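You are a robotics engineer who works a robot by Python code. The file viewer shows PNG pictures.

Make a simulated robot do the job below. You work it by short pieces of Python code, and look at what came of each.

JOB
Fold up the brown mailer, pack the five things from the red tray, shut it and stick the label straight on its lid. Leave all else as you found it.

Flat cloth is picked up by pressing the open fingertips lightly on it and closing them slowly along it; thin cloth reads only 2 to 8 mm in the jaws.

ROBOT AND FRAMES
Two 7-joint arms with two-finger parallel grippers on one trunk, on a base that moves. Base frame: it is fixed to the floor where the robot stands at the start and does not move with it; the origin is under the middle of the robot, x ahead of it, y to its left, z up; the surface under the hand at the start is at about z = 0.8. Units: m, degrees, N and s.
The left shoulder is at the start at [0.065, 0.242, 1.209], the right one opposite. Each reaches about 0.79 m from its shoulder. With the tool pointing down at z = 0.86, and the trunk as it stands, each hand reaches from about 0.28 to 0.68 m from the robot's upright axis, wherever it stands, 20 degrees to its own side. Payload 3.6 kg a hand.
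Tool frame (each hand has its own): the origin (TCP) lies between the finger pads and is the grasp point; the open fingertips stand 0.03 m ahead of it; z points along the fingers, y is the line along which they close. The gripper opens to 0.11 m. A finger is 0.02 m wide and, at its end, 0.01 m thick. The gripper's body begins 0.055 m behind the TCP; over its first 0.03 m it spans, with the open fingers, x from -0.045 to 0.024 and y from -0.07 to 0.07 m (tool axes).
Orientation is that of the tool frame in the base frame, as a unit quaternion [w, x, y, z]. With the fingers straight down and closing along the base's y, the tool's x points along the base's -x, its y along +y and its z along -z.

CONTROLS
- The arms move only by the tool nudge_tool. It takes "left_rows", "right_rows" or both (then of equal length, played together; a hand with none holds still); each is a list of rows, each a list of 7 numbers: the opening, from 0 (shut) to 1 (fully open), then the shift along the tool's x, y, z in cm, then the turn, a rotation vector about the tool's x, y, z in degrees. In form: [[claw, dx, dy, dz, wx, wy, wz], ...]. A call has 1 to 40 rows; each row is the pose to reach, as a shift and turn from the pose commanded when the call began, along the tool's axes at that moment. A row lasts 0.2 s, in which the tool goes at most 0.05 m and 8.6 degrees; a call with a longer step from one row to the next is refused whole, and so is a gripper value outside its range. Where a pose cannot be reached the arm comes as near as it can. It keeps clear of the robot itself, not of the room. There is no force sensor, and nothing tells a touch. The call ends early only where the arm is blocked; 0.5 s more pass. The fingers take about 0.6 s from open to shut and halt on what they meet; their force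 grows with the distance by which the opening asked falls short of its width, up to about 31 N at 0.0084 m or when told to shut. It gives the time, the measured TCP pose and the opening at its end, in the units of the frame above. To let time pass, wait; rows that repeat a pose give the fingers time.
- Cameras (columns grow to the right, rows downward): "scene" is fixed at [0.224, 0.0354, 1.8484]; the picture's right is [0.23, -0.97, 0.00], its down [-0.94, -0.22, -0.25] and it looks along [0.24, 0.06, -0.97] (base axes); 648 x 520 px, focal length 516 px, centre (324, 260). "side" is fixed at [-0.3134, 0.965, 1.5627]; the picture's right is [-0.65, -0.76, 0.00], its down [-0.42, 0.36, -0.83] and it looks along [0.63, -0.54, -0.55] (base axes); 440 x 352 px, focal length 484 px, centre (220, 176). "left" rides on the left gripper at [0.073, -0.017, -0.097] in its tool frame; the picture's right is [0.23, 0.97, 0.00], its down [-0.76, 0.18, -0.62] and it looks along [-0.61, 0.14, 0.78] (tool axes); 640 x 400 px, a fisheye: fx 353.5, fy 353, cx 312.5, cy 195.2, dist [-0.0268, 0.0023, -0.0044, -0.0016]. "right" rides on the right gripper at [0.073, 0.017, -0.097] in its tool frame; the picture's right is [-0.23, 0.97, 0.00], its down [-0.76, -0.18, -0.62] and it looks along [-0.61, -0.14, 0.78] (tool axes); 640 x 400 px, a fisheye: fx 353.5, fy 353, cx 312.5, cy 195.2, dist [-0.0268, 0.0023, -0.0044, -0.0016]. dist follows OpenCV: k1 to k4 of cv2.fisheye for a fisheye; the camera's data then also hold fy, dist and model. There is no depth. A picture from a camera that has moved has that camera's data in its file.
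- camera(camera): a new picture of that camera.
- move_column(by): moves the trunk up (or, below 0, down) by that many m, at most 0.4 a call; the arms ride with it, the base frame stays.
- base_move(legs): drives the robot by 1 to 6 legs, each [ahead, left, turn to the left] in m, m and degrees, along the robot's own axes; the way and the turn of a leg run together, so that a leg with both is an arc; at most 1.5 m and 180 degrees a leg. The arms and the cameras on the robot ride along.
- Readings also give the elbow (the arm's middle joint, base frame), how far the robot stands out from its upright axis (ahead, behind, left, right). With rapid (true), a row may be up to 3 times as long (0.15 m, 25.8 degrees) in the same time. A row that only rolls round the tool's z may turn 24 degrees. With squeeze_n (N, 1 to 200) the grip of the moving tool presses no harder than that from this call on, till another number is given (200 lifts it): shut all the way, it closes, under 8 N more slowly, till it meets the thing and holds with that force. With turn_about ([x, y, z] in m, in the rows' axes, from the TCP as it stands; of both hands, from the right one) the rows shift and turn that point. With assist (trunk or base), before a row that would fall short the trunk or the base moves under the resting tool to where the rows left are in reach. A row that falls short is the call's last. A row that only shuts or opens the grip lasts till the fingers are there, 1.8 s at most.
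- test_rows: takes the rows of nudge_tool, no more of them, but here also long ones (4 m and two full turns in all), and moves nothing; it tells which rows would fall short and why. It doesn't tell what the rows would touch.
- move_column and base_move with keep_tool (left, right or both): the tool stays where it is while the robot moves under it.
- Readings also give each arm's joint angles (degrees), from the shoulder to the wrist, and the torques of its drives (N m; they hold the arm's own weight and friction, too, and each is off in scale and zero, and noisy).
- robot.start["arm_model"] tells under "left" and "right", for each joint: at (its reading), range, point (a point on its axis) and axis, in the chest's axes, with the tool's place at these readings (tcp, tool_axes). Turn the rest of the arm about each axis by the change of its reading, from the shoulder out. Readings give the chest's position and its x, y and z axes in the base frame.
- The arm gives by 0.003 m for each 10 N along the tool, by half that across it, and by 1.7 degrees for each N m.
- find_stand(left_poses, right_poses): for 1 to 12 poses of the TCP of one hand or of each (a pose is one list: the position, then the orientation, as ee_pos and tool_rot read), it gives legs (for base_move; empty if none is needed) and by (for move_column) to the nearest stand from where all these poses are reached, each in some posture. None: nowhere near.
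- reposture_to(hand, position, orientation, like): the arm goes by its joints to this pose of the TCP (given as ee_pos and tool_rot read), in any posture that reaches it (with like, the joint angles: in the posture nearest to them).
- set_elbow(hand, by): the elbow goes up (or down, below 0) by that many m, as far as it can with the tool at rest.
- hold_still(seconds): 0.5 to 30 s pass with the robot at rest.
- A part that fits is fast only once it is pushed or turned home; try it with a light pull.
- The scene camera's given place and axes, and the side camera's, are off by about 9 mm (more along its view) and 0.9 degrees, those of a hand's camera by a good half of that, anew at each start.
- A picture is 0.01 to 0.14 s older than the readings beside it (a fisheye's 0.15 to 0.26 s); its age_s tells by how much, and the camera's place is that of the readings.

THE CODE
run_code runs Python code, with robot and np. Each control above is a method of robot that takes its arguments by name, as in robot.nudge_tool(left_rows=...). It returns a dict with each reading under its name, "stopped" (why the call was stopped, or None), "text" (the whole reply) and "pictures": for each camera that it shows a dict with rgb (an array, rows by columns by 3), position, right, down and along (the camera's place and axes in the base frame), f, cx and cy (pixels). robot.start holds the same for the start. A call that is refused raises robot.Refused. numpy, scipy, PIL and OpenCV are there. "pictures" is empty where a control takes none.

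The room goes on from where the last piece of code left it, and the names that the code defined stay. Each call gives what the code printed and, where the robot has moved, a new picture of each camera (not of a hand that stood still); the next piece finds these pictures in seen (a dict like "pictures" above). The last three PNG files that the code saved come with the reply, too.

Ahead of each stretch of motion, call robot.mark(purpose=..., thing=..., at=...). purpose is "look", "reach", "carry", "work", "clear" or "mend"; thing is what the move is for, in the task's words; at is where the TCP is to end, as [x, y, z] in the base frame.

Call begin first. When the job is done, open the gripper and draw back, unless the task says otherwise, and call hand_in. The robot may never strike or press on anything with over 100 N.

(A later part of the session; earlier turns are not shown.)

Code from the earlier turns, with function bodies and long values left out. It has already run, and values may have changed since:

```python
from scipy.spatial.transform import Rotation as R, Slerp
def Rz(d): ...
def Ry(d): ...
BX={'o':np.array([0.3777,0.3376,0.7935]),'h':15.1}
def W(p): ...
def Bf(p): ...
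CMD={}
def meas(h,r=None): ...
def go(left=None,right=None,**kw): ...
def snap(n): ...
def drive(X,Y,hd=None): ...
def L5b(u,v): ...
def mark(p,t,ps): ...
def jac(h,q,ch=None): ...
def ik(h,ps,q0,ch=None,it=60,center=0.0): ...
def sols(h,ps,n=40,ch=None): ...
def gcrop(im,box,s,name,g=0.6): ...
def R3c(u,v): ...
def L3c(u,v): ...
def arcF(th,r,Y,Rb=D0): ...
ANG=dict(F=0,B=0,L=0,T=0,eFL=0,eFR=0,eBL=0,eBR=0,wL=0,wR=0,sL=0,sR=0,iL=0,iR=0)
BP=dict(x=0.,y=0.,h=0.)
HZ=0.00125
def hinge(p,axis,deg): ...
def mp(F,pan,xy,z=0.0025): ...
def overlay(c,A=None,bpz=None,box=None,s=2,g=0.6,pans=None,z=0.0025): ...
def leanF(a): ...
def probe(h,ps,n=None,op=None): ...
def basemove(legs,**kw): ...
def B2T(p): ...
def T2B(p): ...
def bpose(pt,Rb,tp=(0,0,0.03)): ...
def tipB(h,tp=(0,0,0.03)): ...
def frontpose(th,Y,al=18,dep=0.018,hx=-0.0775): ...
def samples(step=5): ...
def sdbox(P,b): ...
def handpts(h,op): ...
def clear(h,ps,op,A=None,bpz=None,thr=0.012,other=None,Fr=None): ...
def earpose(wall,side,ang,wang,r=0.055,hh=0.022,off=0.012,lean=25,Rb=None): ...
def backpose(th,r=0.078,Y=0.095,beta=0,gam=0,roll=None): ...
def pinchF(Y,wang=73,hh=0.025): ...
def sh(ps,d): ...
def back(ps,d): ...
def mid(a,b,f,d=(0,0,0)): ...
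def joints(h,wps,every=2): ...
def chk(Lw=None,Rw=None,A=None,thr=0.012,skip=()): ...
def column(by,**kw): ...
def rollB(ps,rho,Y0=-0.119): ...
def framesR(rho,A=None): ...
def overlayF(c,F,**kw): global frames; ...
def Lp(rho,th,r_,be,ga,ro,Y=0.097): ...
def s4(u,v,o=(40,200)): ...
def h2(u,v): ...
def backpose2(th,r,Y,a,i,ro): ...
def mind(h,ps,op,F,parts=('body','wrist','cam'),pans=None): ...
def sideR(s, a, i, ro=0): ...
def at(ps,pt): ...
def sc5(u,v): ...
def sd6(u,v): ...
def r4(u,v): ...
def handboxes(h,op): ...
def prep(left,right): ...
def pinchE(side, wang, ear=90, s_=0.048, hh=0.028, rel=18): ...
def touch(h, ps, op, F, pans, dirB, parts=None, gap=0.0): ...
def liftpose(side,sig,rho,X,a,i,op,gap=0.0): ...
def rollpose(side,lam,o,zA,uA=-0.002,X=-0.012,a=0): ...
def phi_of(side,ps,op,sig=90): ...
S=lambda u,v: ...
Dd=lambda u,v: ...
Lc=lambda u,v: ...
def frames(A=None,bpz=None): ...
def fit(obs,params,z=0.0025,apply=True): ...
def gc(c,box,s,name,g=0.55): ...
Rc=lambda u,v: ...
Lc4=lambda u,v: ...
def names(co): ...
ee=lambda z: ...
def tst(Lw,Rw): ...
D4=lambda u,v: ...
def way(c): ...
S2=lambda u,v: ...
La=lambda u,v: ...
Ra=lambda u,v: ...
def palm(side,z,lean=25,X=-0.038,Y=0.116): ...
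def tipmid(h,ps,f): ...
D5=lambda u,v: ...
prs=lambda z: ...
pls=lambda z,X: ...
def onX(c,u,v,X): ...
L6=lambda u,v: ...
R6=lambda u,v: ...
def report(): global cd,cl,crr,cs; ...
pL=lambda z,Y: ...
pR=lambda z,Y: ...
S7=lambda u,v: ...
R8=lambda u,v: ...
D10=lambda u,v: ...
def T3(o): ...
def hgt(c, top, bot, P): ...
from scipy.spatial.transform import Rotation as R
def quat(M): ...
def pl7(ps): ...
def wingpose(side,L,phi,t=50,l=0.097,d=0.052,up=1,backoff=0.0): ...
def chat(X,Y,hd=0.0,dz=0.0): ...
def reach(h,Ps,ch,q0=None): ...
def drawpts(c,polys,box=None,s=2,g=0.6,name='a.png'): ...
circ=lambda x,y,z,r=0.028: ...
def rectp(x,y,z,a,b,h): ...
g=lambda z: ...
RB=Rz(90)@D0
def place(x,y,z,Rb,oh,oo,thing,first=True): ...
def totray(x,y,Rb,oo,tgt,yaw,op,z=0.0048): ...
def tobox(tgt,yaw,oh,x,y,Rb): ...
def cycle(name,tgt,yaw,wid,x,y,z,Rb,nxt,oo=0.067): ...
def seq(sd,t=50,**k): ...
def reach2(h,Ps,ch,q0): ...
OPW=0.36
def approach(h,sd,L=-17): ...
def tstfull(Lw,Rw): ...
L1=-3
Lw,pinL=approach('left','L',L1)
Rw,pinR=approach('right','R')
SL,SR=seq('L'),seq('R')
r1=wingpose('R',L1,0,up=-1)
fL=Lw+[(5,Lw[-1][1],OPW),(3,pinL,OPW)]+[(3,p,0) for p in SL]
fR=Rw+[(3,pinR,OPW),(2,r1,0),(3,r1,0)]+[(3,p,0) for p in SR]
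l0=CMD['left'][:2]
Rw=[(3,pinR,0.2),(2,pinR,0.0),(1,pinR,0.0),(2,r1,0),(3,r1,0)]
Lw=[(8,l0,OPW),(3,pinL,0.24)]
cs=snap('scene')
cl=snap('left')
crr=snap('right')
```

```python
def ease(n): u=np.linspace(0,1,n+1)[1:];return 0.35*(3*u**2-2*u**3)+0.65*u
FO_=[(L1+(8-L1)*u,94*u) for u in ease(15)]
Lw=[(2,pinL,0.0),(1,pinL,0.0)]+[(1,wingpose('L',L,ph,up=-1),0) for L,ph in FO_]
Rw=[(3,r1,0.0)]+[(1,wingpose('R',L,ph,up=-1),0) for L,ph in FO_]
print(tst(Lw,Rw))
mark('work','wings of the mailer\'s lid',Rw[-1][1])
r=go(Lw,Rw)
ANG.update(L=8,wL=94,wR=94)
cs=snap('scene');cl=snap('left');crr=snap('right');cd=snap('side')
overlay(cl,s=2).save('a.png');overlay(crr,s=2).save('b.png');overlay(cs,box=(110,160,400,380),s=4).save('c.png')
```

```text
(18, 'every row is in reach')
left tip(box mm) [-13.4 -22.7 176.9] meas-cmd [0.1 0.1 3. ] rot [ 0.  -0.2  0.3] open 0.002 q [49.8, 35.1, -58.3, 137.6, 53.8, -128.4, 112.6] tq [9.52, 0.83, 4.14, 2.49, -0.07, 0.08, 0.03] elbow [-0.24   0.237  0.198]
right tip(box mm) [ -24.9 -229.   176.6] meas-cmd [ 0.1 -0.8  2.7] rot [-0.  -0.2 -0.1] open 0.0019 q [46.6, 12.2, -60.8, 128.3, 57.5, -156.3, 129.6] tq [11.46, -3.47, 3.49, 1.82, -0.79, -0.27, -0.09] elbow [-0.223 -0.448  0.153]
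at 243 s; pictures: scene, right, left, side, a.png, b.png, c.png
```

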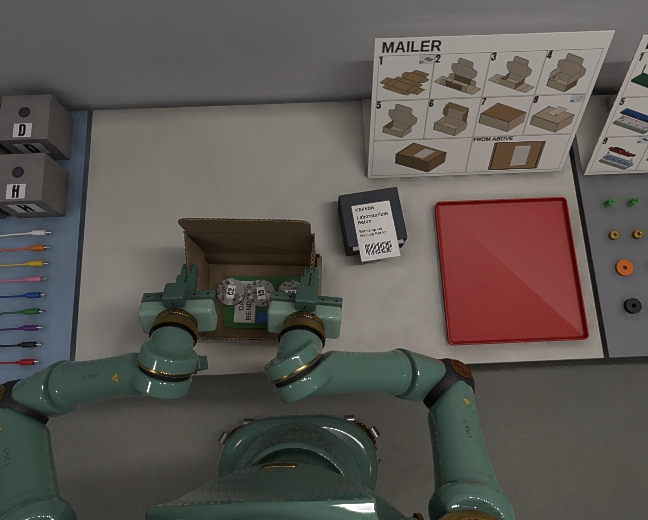

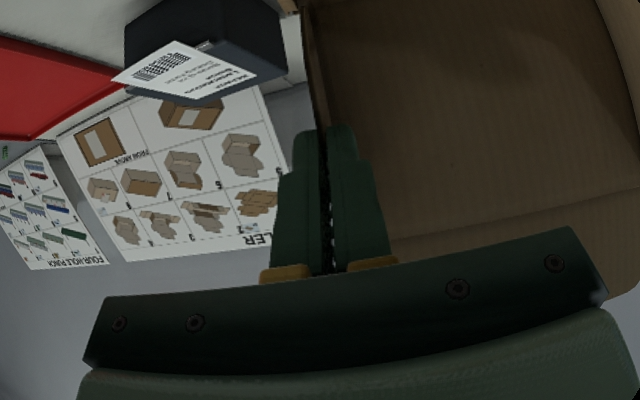

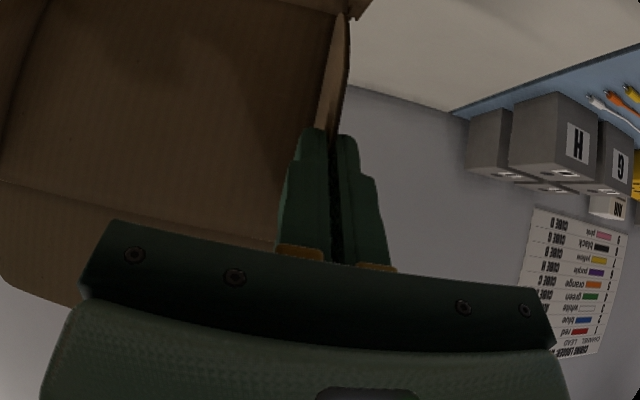

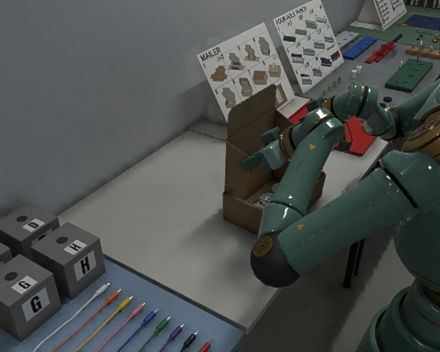

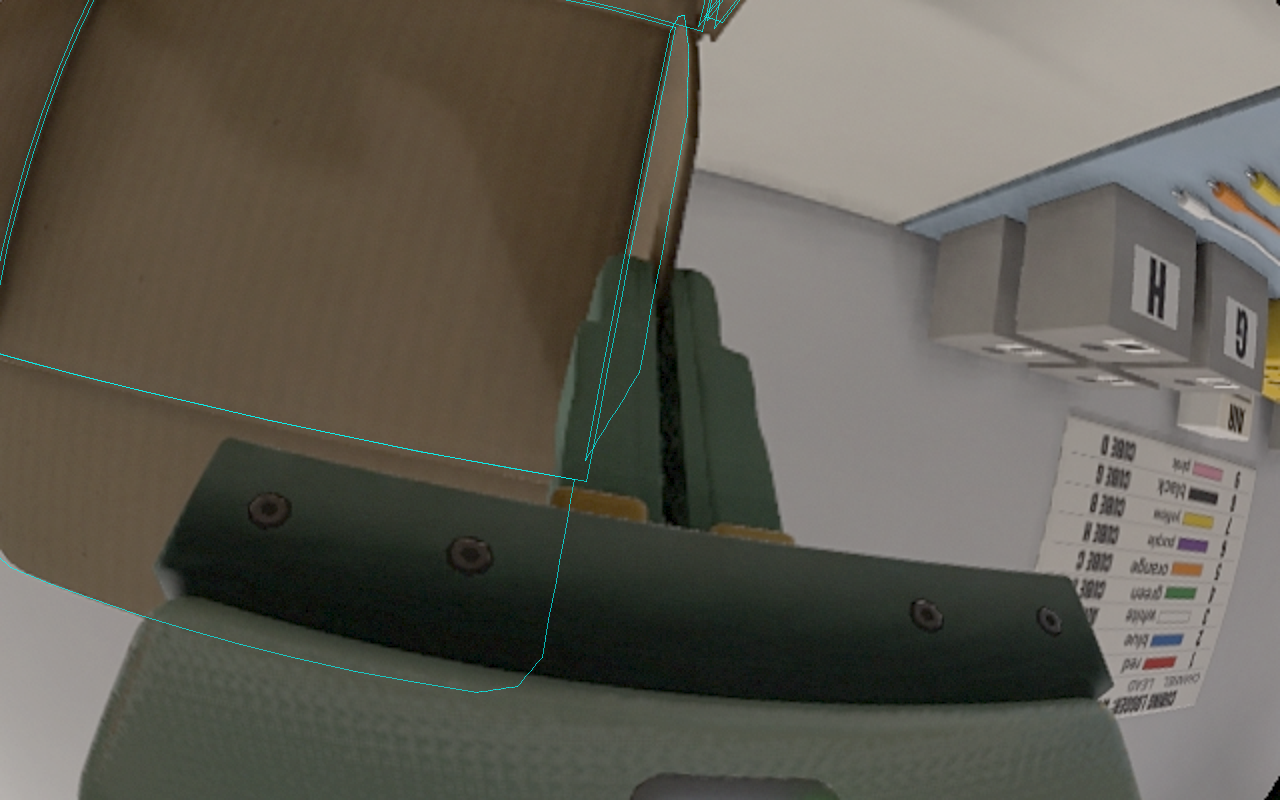

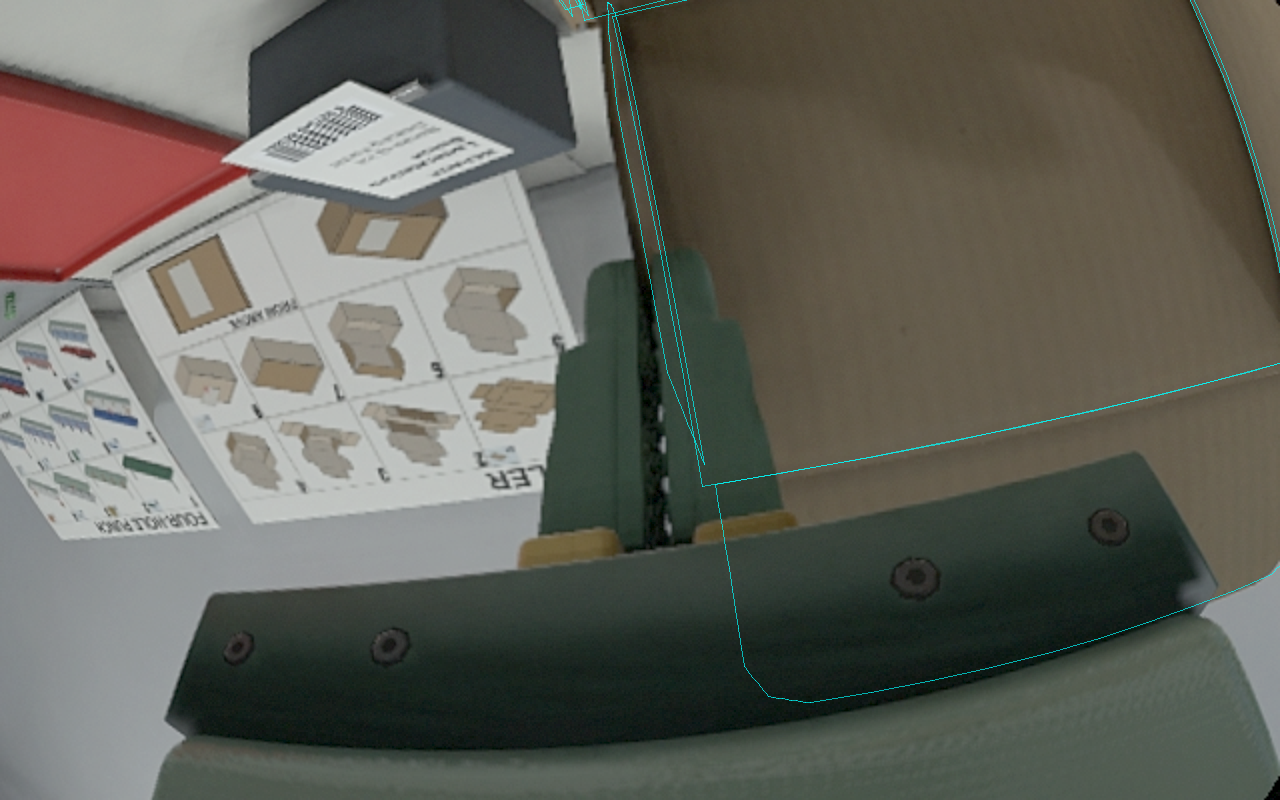

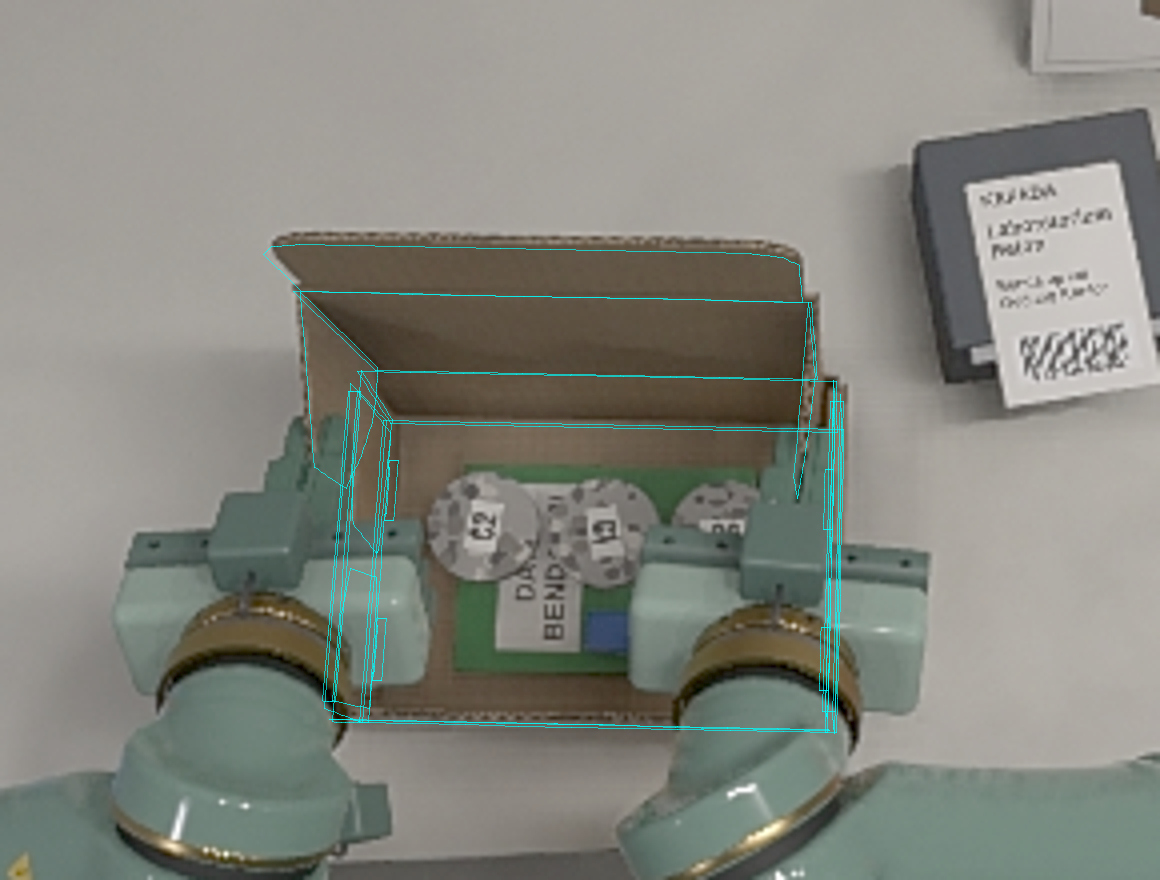

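```python
w=W([-0.59,-0.125,0])
mark('work','lid of the mailer',wingpose('R',46,94,up=-1))
r=basemove(drive(w[0],w[1]),keep_tool='both')
cs=snap('scene');cl=snap('left');crr=snap('right');cd=snap('side')
overlay(cl,s=2).save('a.png');overlay(crr,s=2).save('b.png');overlay(cs,box=(110,160,400,380),s=4).save('c.png')
SW=[8+(46-8)*u for u in ease(9)]
Lw=[(1,wingpose('L',L,94,up=-1),0) for L in SW];Rw=[(1,wingpose('R',L,94,up=-1),0) for L in SW]
print(tst(Lw,Rw))
chk(Lw,Rw,A=lambda i:{'L':SW[min(i,8)]},thr=0.012,skip=('f+/w','f-/w','f+tip/w','f-tip/w'))
```

```text
None time: 245.9
 [-0.5887 -0.126  -0.8   ] 15.2
left tip(box mm) [-11.2 -23.2 175.2] meas-cmd [ 2.2 -0.4  1.3] rot [ 0.1 -0.5  0.4] open 0.002 q [59.3, 26.4, -60.8, 116.4, 48.3, -113.8, 102.1] tq [12.59, -1.18, 5.33, 2.86, -0.08, 0.17, 0.04] elbow [-0.28   0.232  0.213]
right tip(box mm) [ -24.3 -229.2  176.9] meas-cmd [ 0.7 -0.9  2.9] rot [-0.  -0.1 -0. ] open 0.0019 q [61.0, 23.9, -63.8, 116.6, 52.6, -124.9, 114.8] tq [12.64, -3.01, 4.6, 1.55, -0.21, 0.02, -0.12] elbow [-0.272 -0.476  0.22 ]
(9, 'every row is in reach')
at 246 s; pictures: scene, side, a.png, b.png, c.png
```

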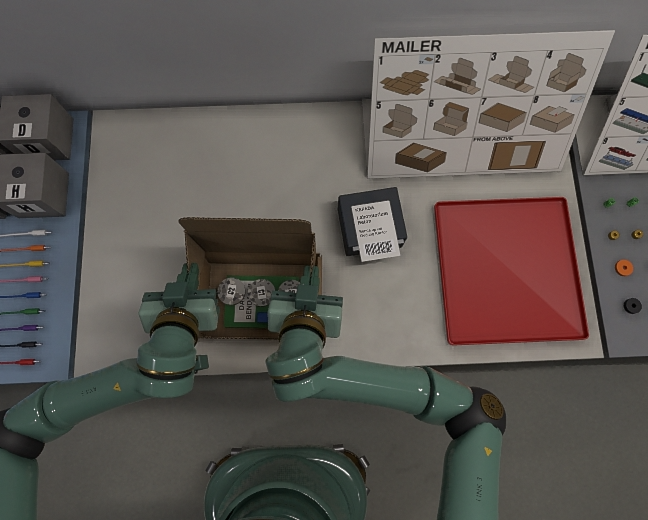

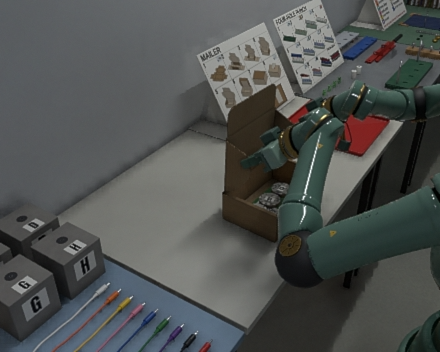

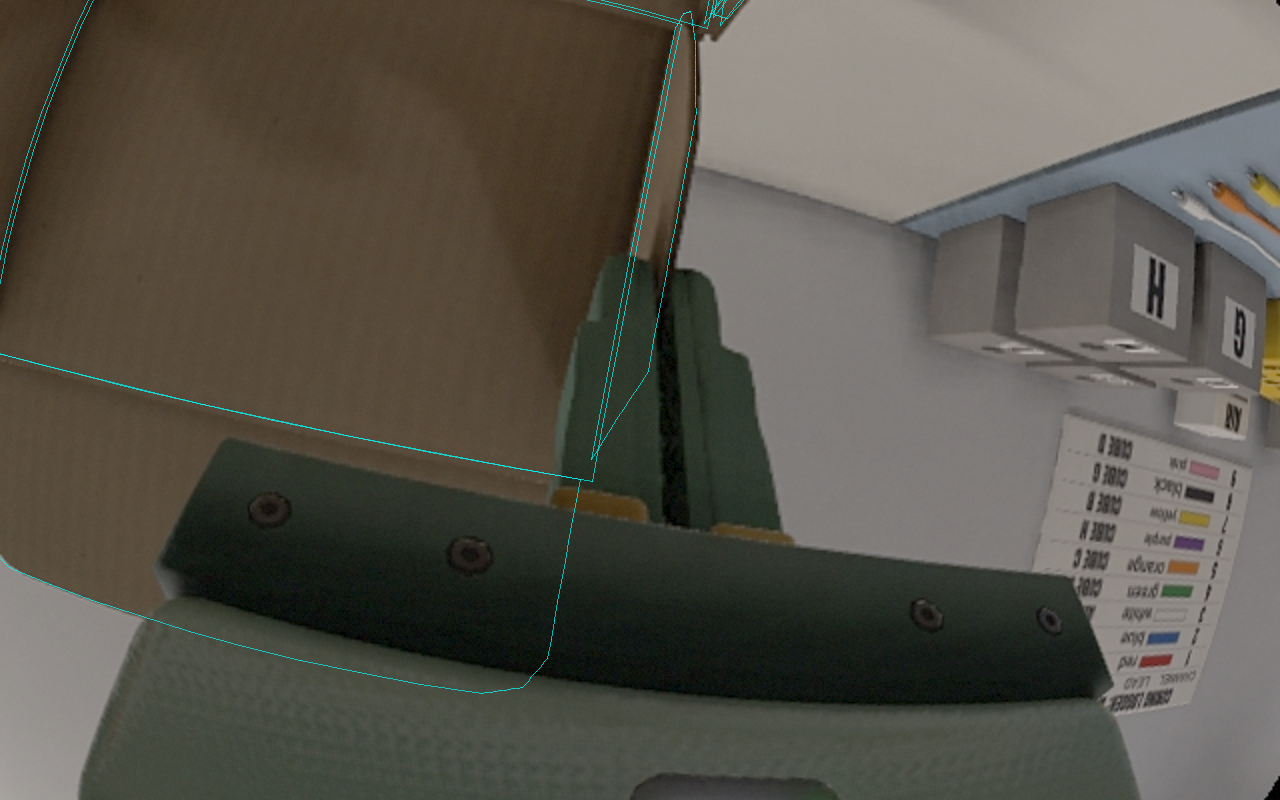

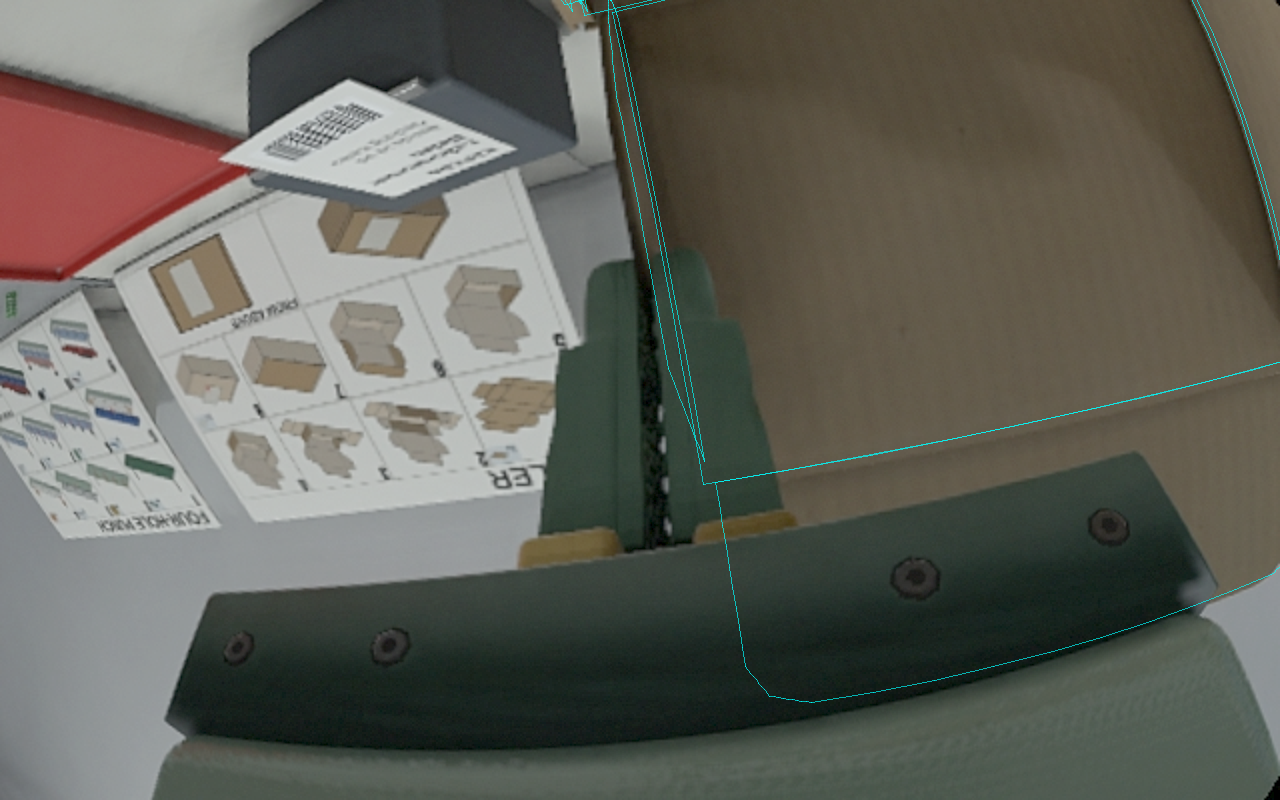

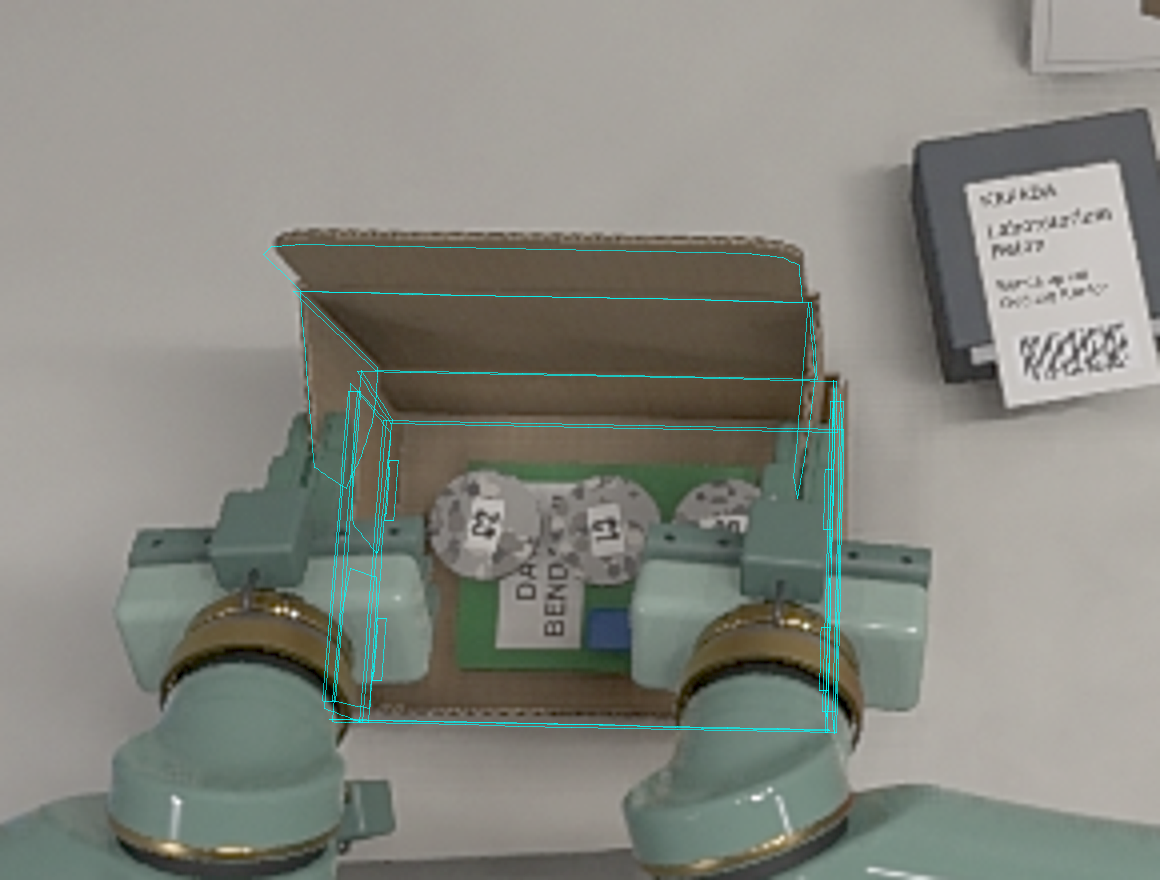

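```python
SW=[8+(48-8)*u for u in ease(10)]
Lw=[(1,wingpose('L',L,94,up=-1),0) for L in SW];Rw=[(1,wingpose('R',L,94,up=-1),0) for L in SW]
t=tst(Lw,Rw);print(t)
chk(Lw,Rw,A=lambda i:{'L':SW[min(i,9)]},thr=0.012,skip=('f+/w','f-/w','f+tip/w','f-tip/w'))
if 'every row' in t[1]:
    r=go(Lw,Rw);ANG['L']=48
cs=snap('scene');cl=snap('left');crr=snap('right');cd=snap('side')
overlay(cl,s=2).save('a.png');overlay(crr,s=2).save('b.png');overlay(cd,box=(180,80,380,280),s=5).save('c.png')
```

```text
(10, 'every row is in reach')
10 left ['table:10']
10 right ['table:10']
left tip(box mm) [-58.7 -21.2 119.8] meas-cmd [ 2.9 -1.1  3.6] rot [ 0.  -0.7  0.1] open 0.0015 q [45.4, 32.0, -86.1, 110.7, -25.0, -96.7, 129.2] tq [8.55, -0.11, 3.77, 4.76, -0.51, -0.29, -0.01] elbow [-0.345  0.255  0.168]
right tip(box mm) [ -71.9 -226.8  117.6] meas-cmd [ 1.2 -1.3  1.5] rot [ 0.1 -0.1  0.1] open 0.0019 q [50.9, 26.9, -94.1, 109.6, -11.5, -116.1, 139.3] tq [11.15, -2.97, 5.38, 3.3, -1.15, -0.69, -0.2] elbow [-0.321 -0.483  0.172]
at 248 s; pictures: scene, right, left, side, a.png, b.png, c.png
```

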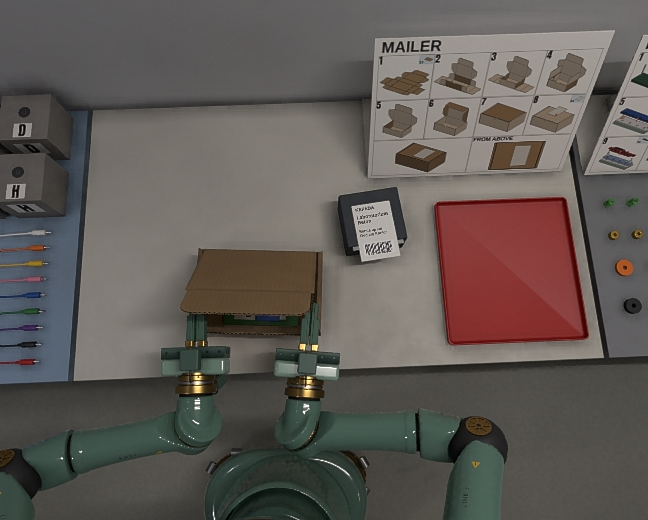

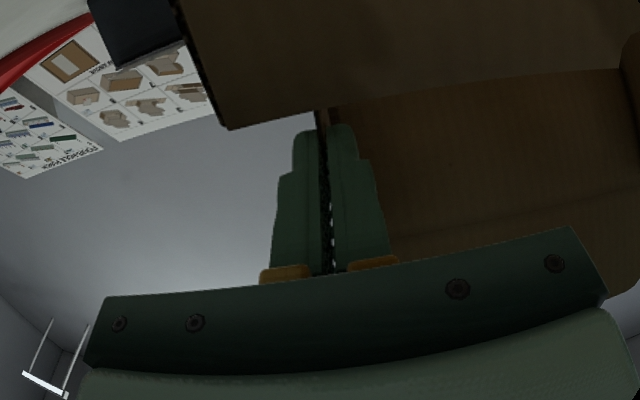

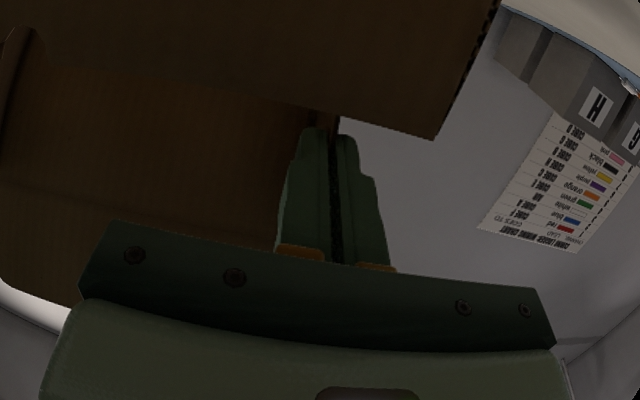

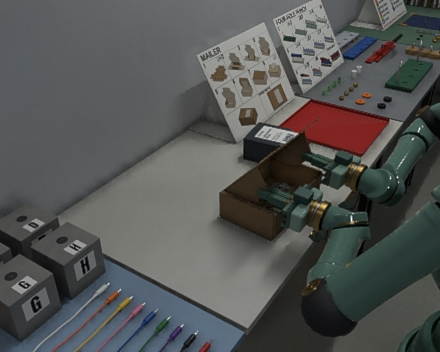

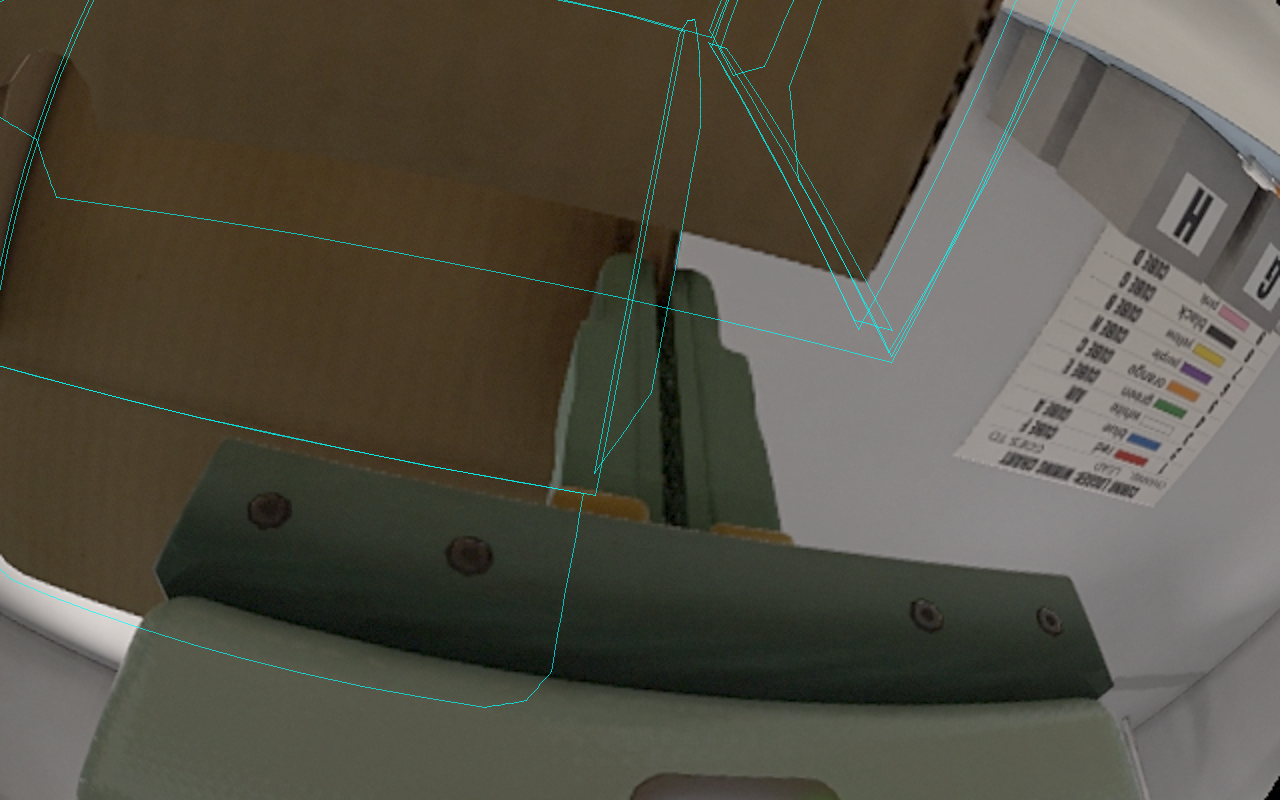

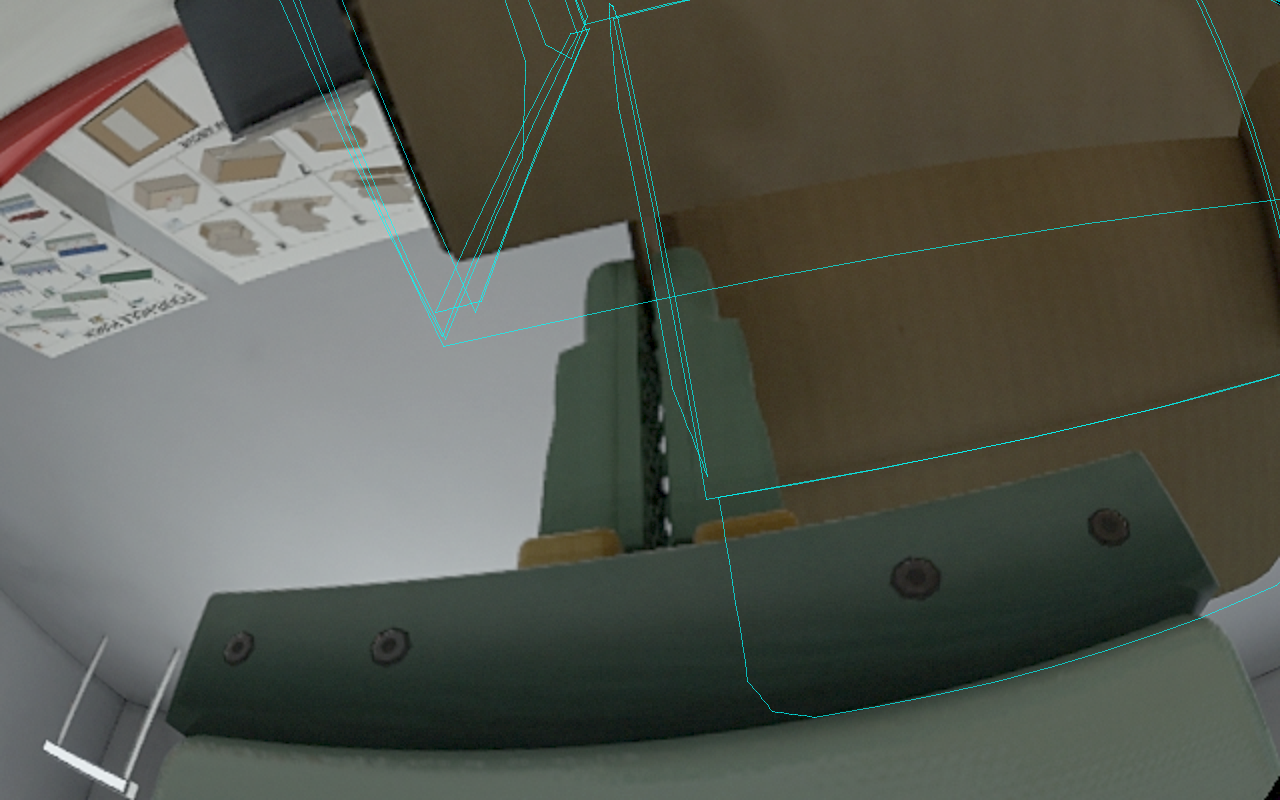

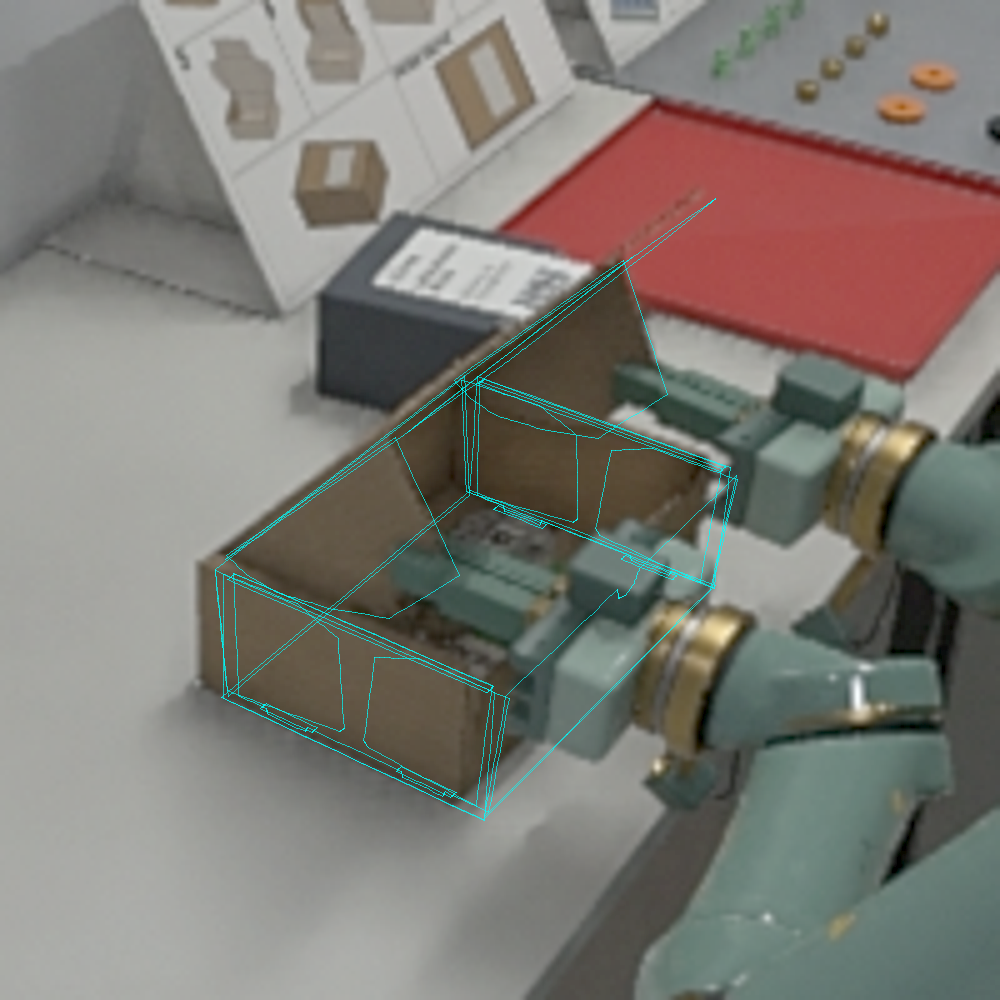

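```python
gc(cs,(170,235,340,350),7,'a.png');gc(cd,(210,115,340,250),8,'b.png')
```

```text
at 248 s; pictures: a.png, b.png
```

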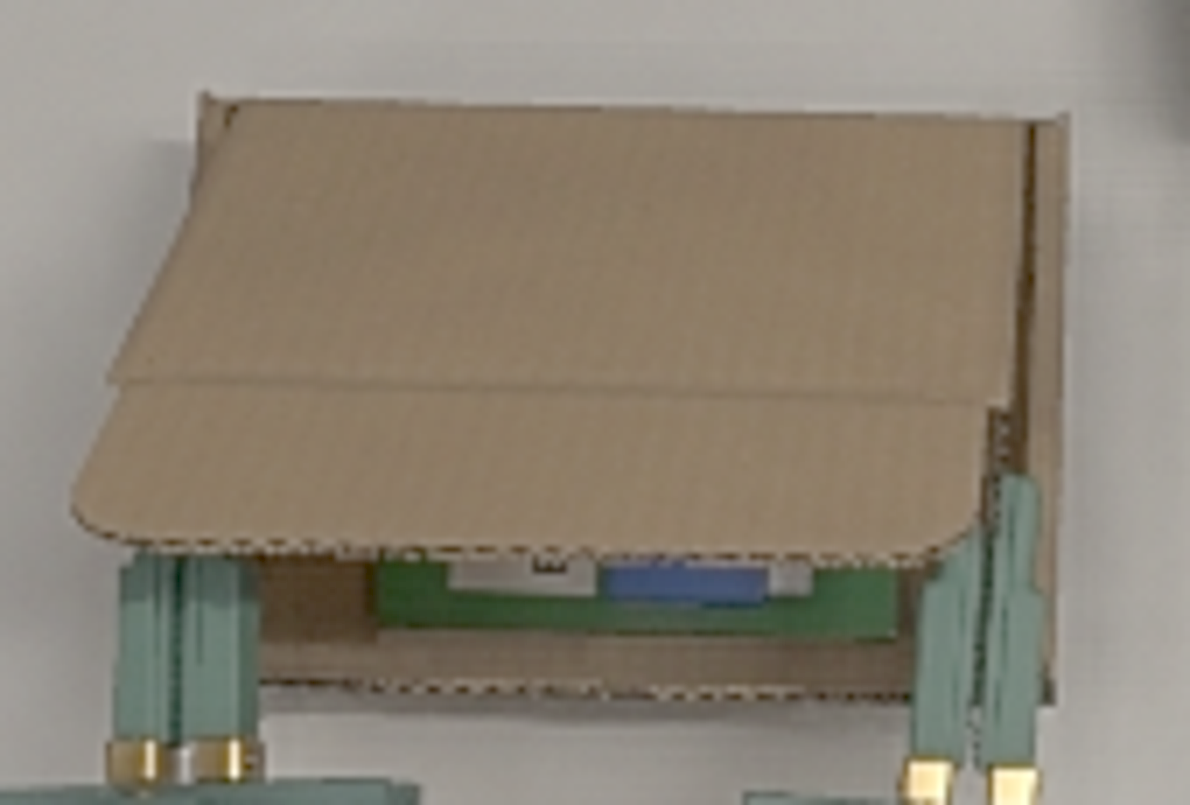

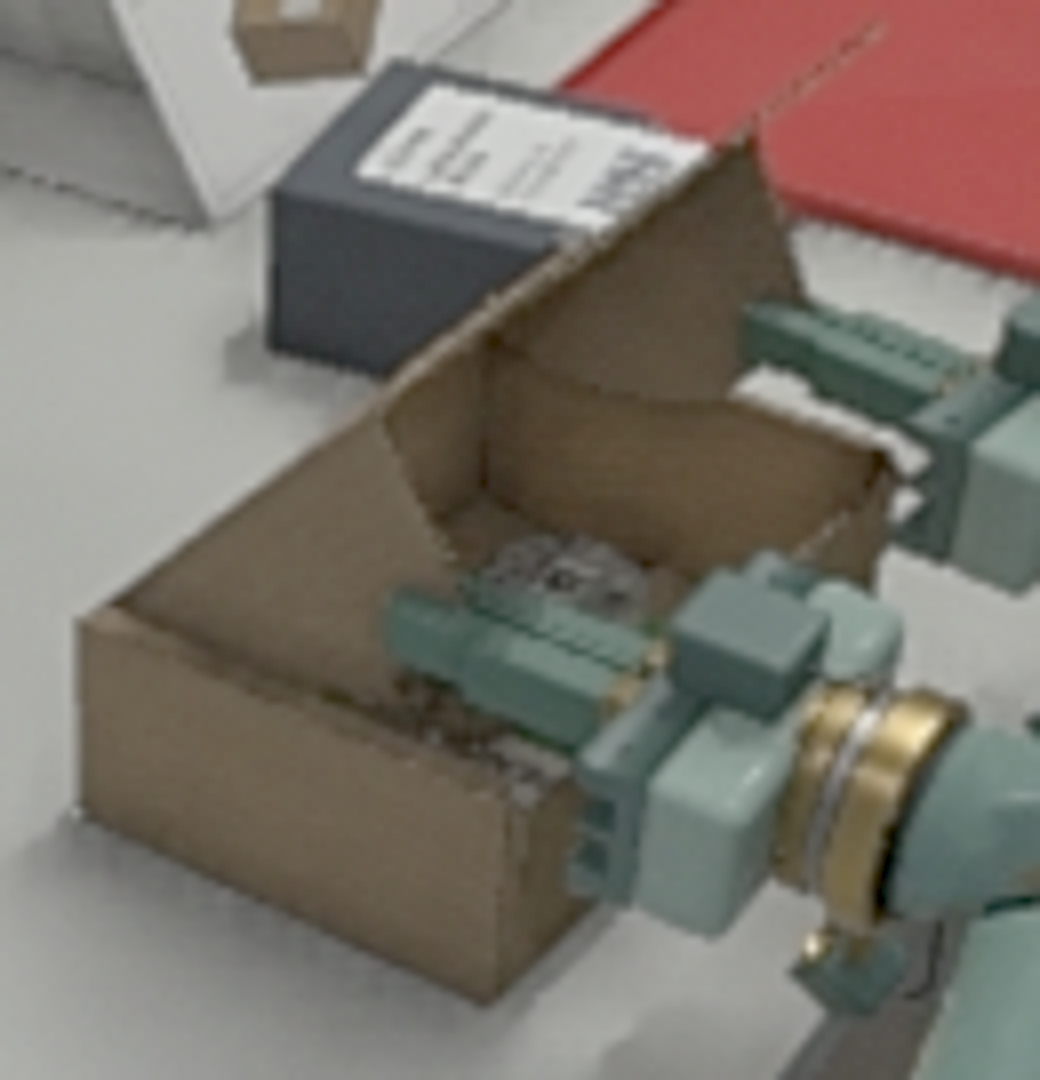

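```python
S7=lambda u,v:(170+u/7-.5,235+v/7-.5);D8=lambda u,v:(210+u/8-.5,115+v/8-.5)
BP['x']=-0.036;ANG.update(B=90,L=42,T=0)
obs=[(cs,'sL',(77.5,196.5),S7(203,93),0.0005),(cs,'sR',(77.5,-196.5),S7(1066,113),0.0005),(cs,'L',(304,107),S7(107,380),0),(cs,'L',(304,-107),S7(1008,405),0),(cs,'T',(375,0),S7(528,552),0.001),(cs,'L',(155.5,0),S7(635,107),0),(cs,'F',(-153.5,-115.5),S7(1045,700),0.001),
(cd,'sL',(77.5,196.5),D8(80,622),0),(cd,'sL',(77.5,119),D8(80,812),0),(cd,'sL',(-77.5,119),D8(487,1008),0),(cd,'L',(304,-107),D8(755,118),0.001),(cd,'F',(-153.5,-115.5),D8(888,455),0.001),(cd,'T',(373,-92),D8(882,22),0.001),
(cl,'F',(-153.5,115.5),Rc(862,281),0),(crr,'F',(-153.5,-115.5),Rc(460,261),0)]
fit(obs,['x','y','h','B','L','F','T'])
overlay(cs,box=(170,235,340,350),s=7).save('a.png');overlay(cd,box=(210,115,340,250),s=8).save('b.png')
F=frames()
for n,p,q in(('hinge','L',(155.5,0)),('C','L',(304,0)),('tuck tip','T',(375,0)),('front top','F',(-153.5,0))): print(n,np.round(T2B(mp(F,p,q,HZ))*1000,1))
for h in('left','right'):
    m=meas(h);print(h,np.round(T2B(Bf(m[0]+m[1]@[0,0,0.03]))*1000,1))
```

```text
{'x': -33.8, 'y': -126.8, 'h': -3.1, 'B': 92.1, 'L': 40.0, 'F': 88.6, 'T': -2.4} res [ -0.7  -0.1   0.1  -0.7   0.3   0.3  -0.5  -0.9  -2.3  -0.   -0.5  -0.2  -0.8  -2.7  -0.5  -0.   -0.3   1.    0.4   0.5   0.8   0.1   0.3   0.4   0.1   0.1
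 -11.4   0.1   0.8   2.5]
hinge [74.6 -0.  79.2]
C [-25.1   0.  189.3]
tuck tip [-70.5   0.  243.8]
front top [-79.4  -0.   77.2]
left [-30.4 104.1 119.8]
right [ -32.7 -101.9  117.6]
at 248 s; pictures: a.png, b.png
```

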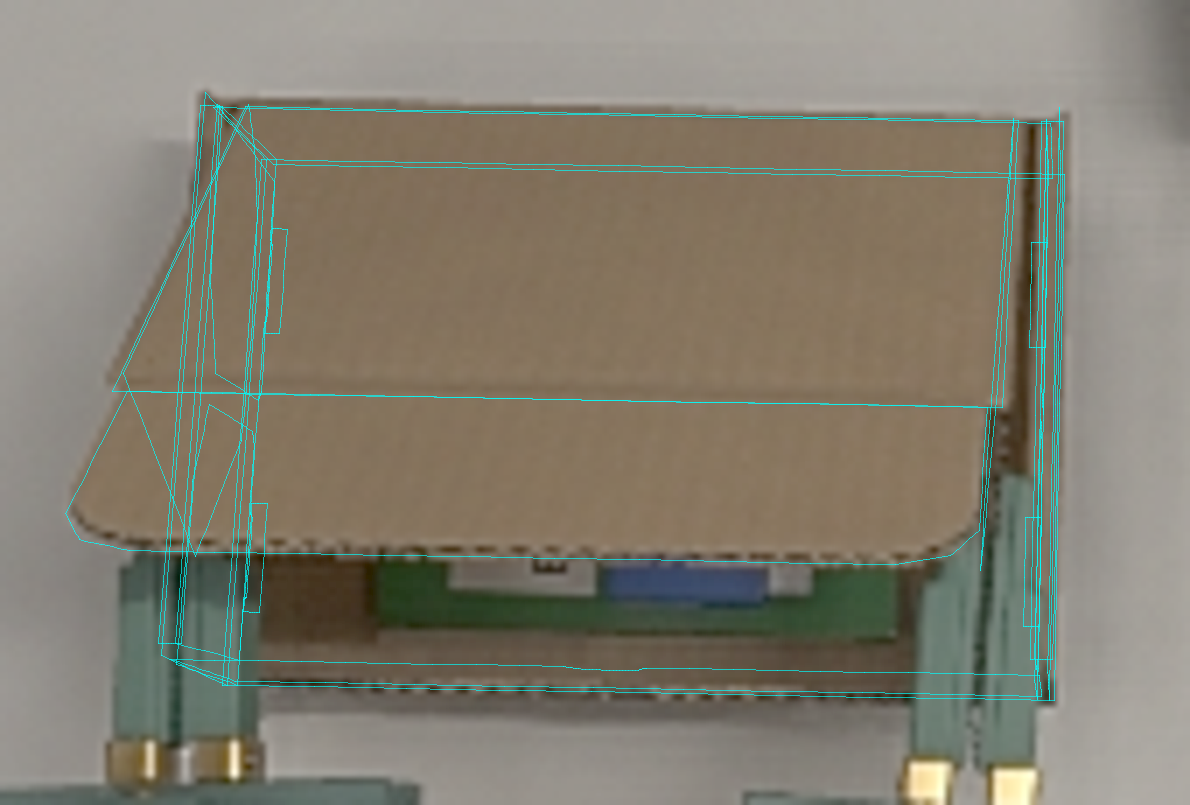

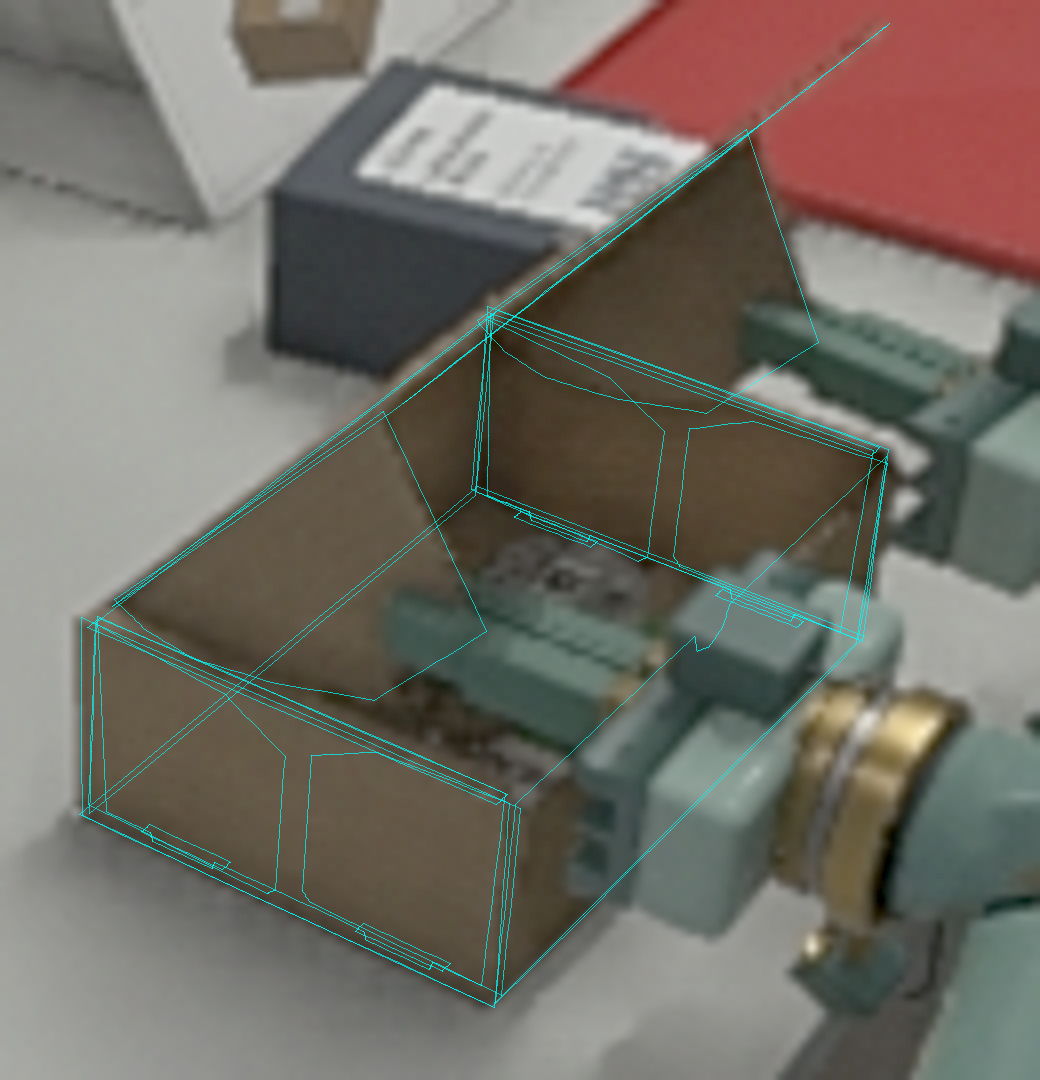

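```python
YT=-0.028
def straddleR(lam): return Ry(-lam)@RB if (Ry(-lam)@RB)[0,2]>=0 or lam==0 else Ry(lam)@RB
def sR_(lam):
    M=Ry(lam)@RB
    return M if M[0,2]*lam>=0 else Ry(-lam)@RB
def tuckpose(L,tau,r,lam,o,gap=0.0,Y=None):
    F=frames({'L':L,'T':tau})['T'];P=T2B(mp(F,'x',(0,0),0)) if False else T2B((F@np.array([0.304+r,YT if Y is None else Y,0,1]))[:3])
    n=-(Rz(-BP['h'])@F[:3,2]);M=sR_(lam);yb=-np.sign(M[0,1])   # tool y toward the front
    cen=np.array([0,yb*(o/2+0.005),0.03]);sup=max(-(n@(M@np.array([0,s*0.005,0]))) for s in(1,-1))
    return bpose(P+n*(sup+gap),M,cen)
TK=[(-2,0.063,0,0.076),(12,0.059,0,0.076),(27,0.054,0,0.075),(42,0.049,0,0.073),(57,0.045,1,0.070),(72,0.042,2,0.065),(86,0.040,3,0.059),(98,0.040,5,0.054),(108,0.040,6,0.0495)]
Lc_=ANG['L']
TP=[tuckpose(Lc_,t,r_,l,o) for t,r_,l,o in TK]
for p,b in zip(TP,TK): print(b,np.round(T2B(Bf(p[0]+p[1]@[0,0,0.03]))*1000,1),clear('right',p,b[3]/0.11,{'T':b[0]},thr=0.008,other=CMD['left']),clear('left',CMD['left'],0.02,{'T':b[0]},thr=0.012)[-1:])
a=CMD['right'][:2];st=tuckpose(Lc_,-2,0.063,0,0.076,gap=0.012)
sl=Slerp([0,1],R.from_matrix([a[1],st[1]]))
tpb=lambda pt,f:(W(B2T(pt))-sl(f).as_matrix()@[0,0,0.03],sl(f).as_matrix())
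Rw=[(2,a,0.2),(3,tpb([-0.088,-0.108,0.124],0.03),0.2),(5,tpb([-0.112,-0.140,0.195],0.36),0.25),(5,tpb([-0.075,-0.115,0.275],0.72),0.5),(4,sh(st,[0.003,-0.01,0.014]),0.69),(2,st,0.69)]
chk(None,Rw,thr=0.010)
print(tstfull(None,Rw+[(2,p,b[3]/0.11) for p,b in zip(TP,TK)])[2])
```

```text
(-2, 0.063, 0, 0.076) [-18.8 -28.  240.7] ['f+tip/T:0'] ['table:10']
(12, 0.059, 0, 0.076) [-27.5 -28.  227.2] ['f+tip/T:1'] ['table:10']
(27, 0.054, 0, 0.075) [-32.  -28.  211.3] ['f+tip/T:1'] ['table:10']
(42, 0.049, 0, 0.073) [-32.1 -28.  196. ] ['f+tip/T:0'] ['table:10']
(57, 0.045, 1, 0.07) [-29.8 -28.  184.7] ['f+tip/T:0'] ['table:10']
(72, 0.042, 2, 0.065) [-27.2 -28.  176.3] ['f+tip/T:1'] ['table:10']
(86, 0.04, 3, 0.059) [-24.6 -28.  169.6] ['f+tip/T:0'] ['table:10']
(98, 0.04, 5, 0.054) [-22.5 -28.  164.4] ['f-tip/L:6', 'f+tip/T:1'] ['table:10']
(108, 0.04, 6, 0.0495) [-20.  -28.  160.3] ['f-tip/L:3', 'f+tip/T:1'] ['table:10']
1 right ['f+tip/wR:6', 'f+/wR:10', 'f-tip/wR:2', 'f-/wR:7', 'table:10']
2 right ['f-tip/wR:8', 'table:10']
3 right ['f-tip/wR:9', 'table:12']
right hand would fall short: row 9, 10, 11, 12, 13, 14, 15, 16, 17, 18, 19 (row 9: joint 4 at its end (1 is at the shoulder); short by 0.006 m and 2.0 degrees; another posture of the arm reaches the last pose; with assist the robot looks for a place from which the rows are in reach)
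at 248 s; pictures: scene, side
```

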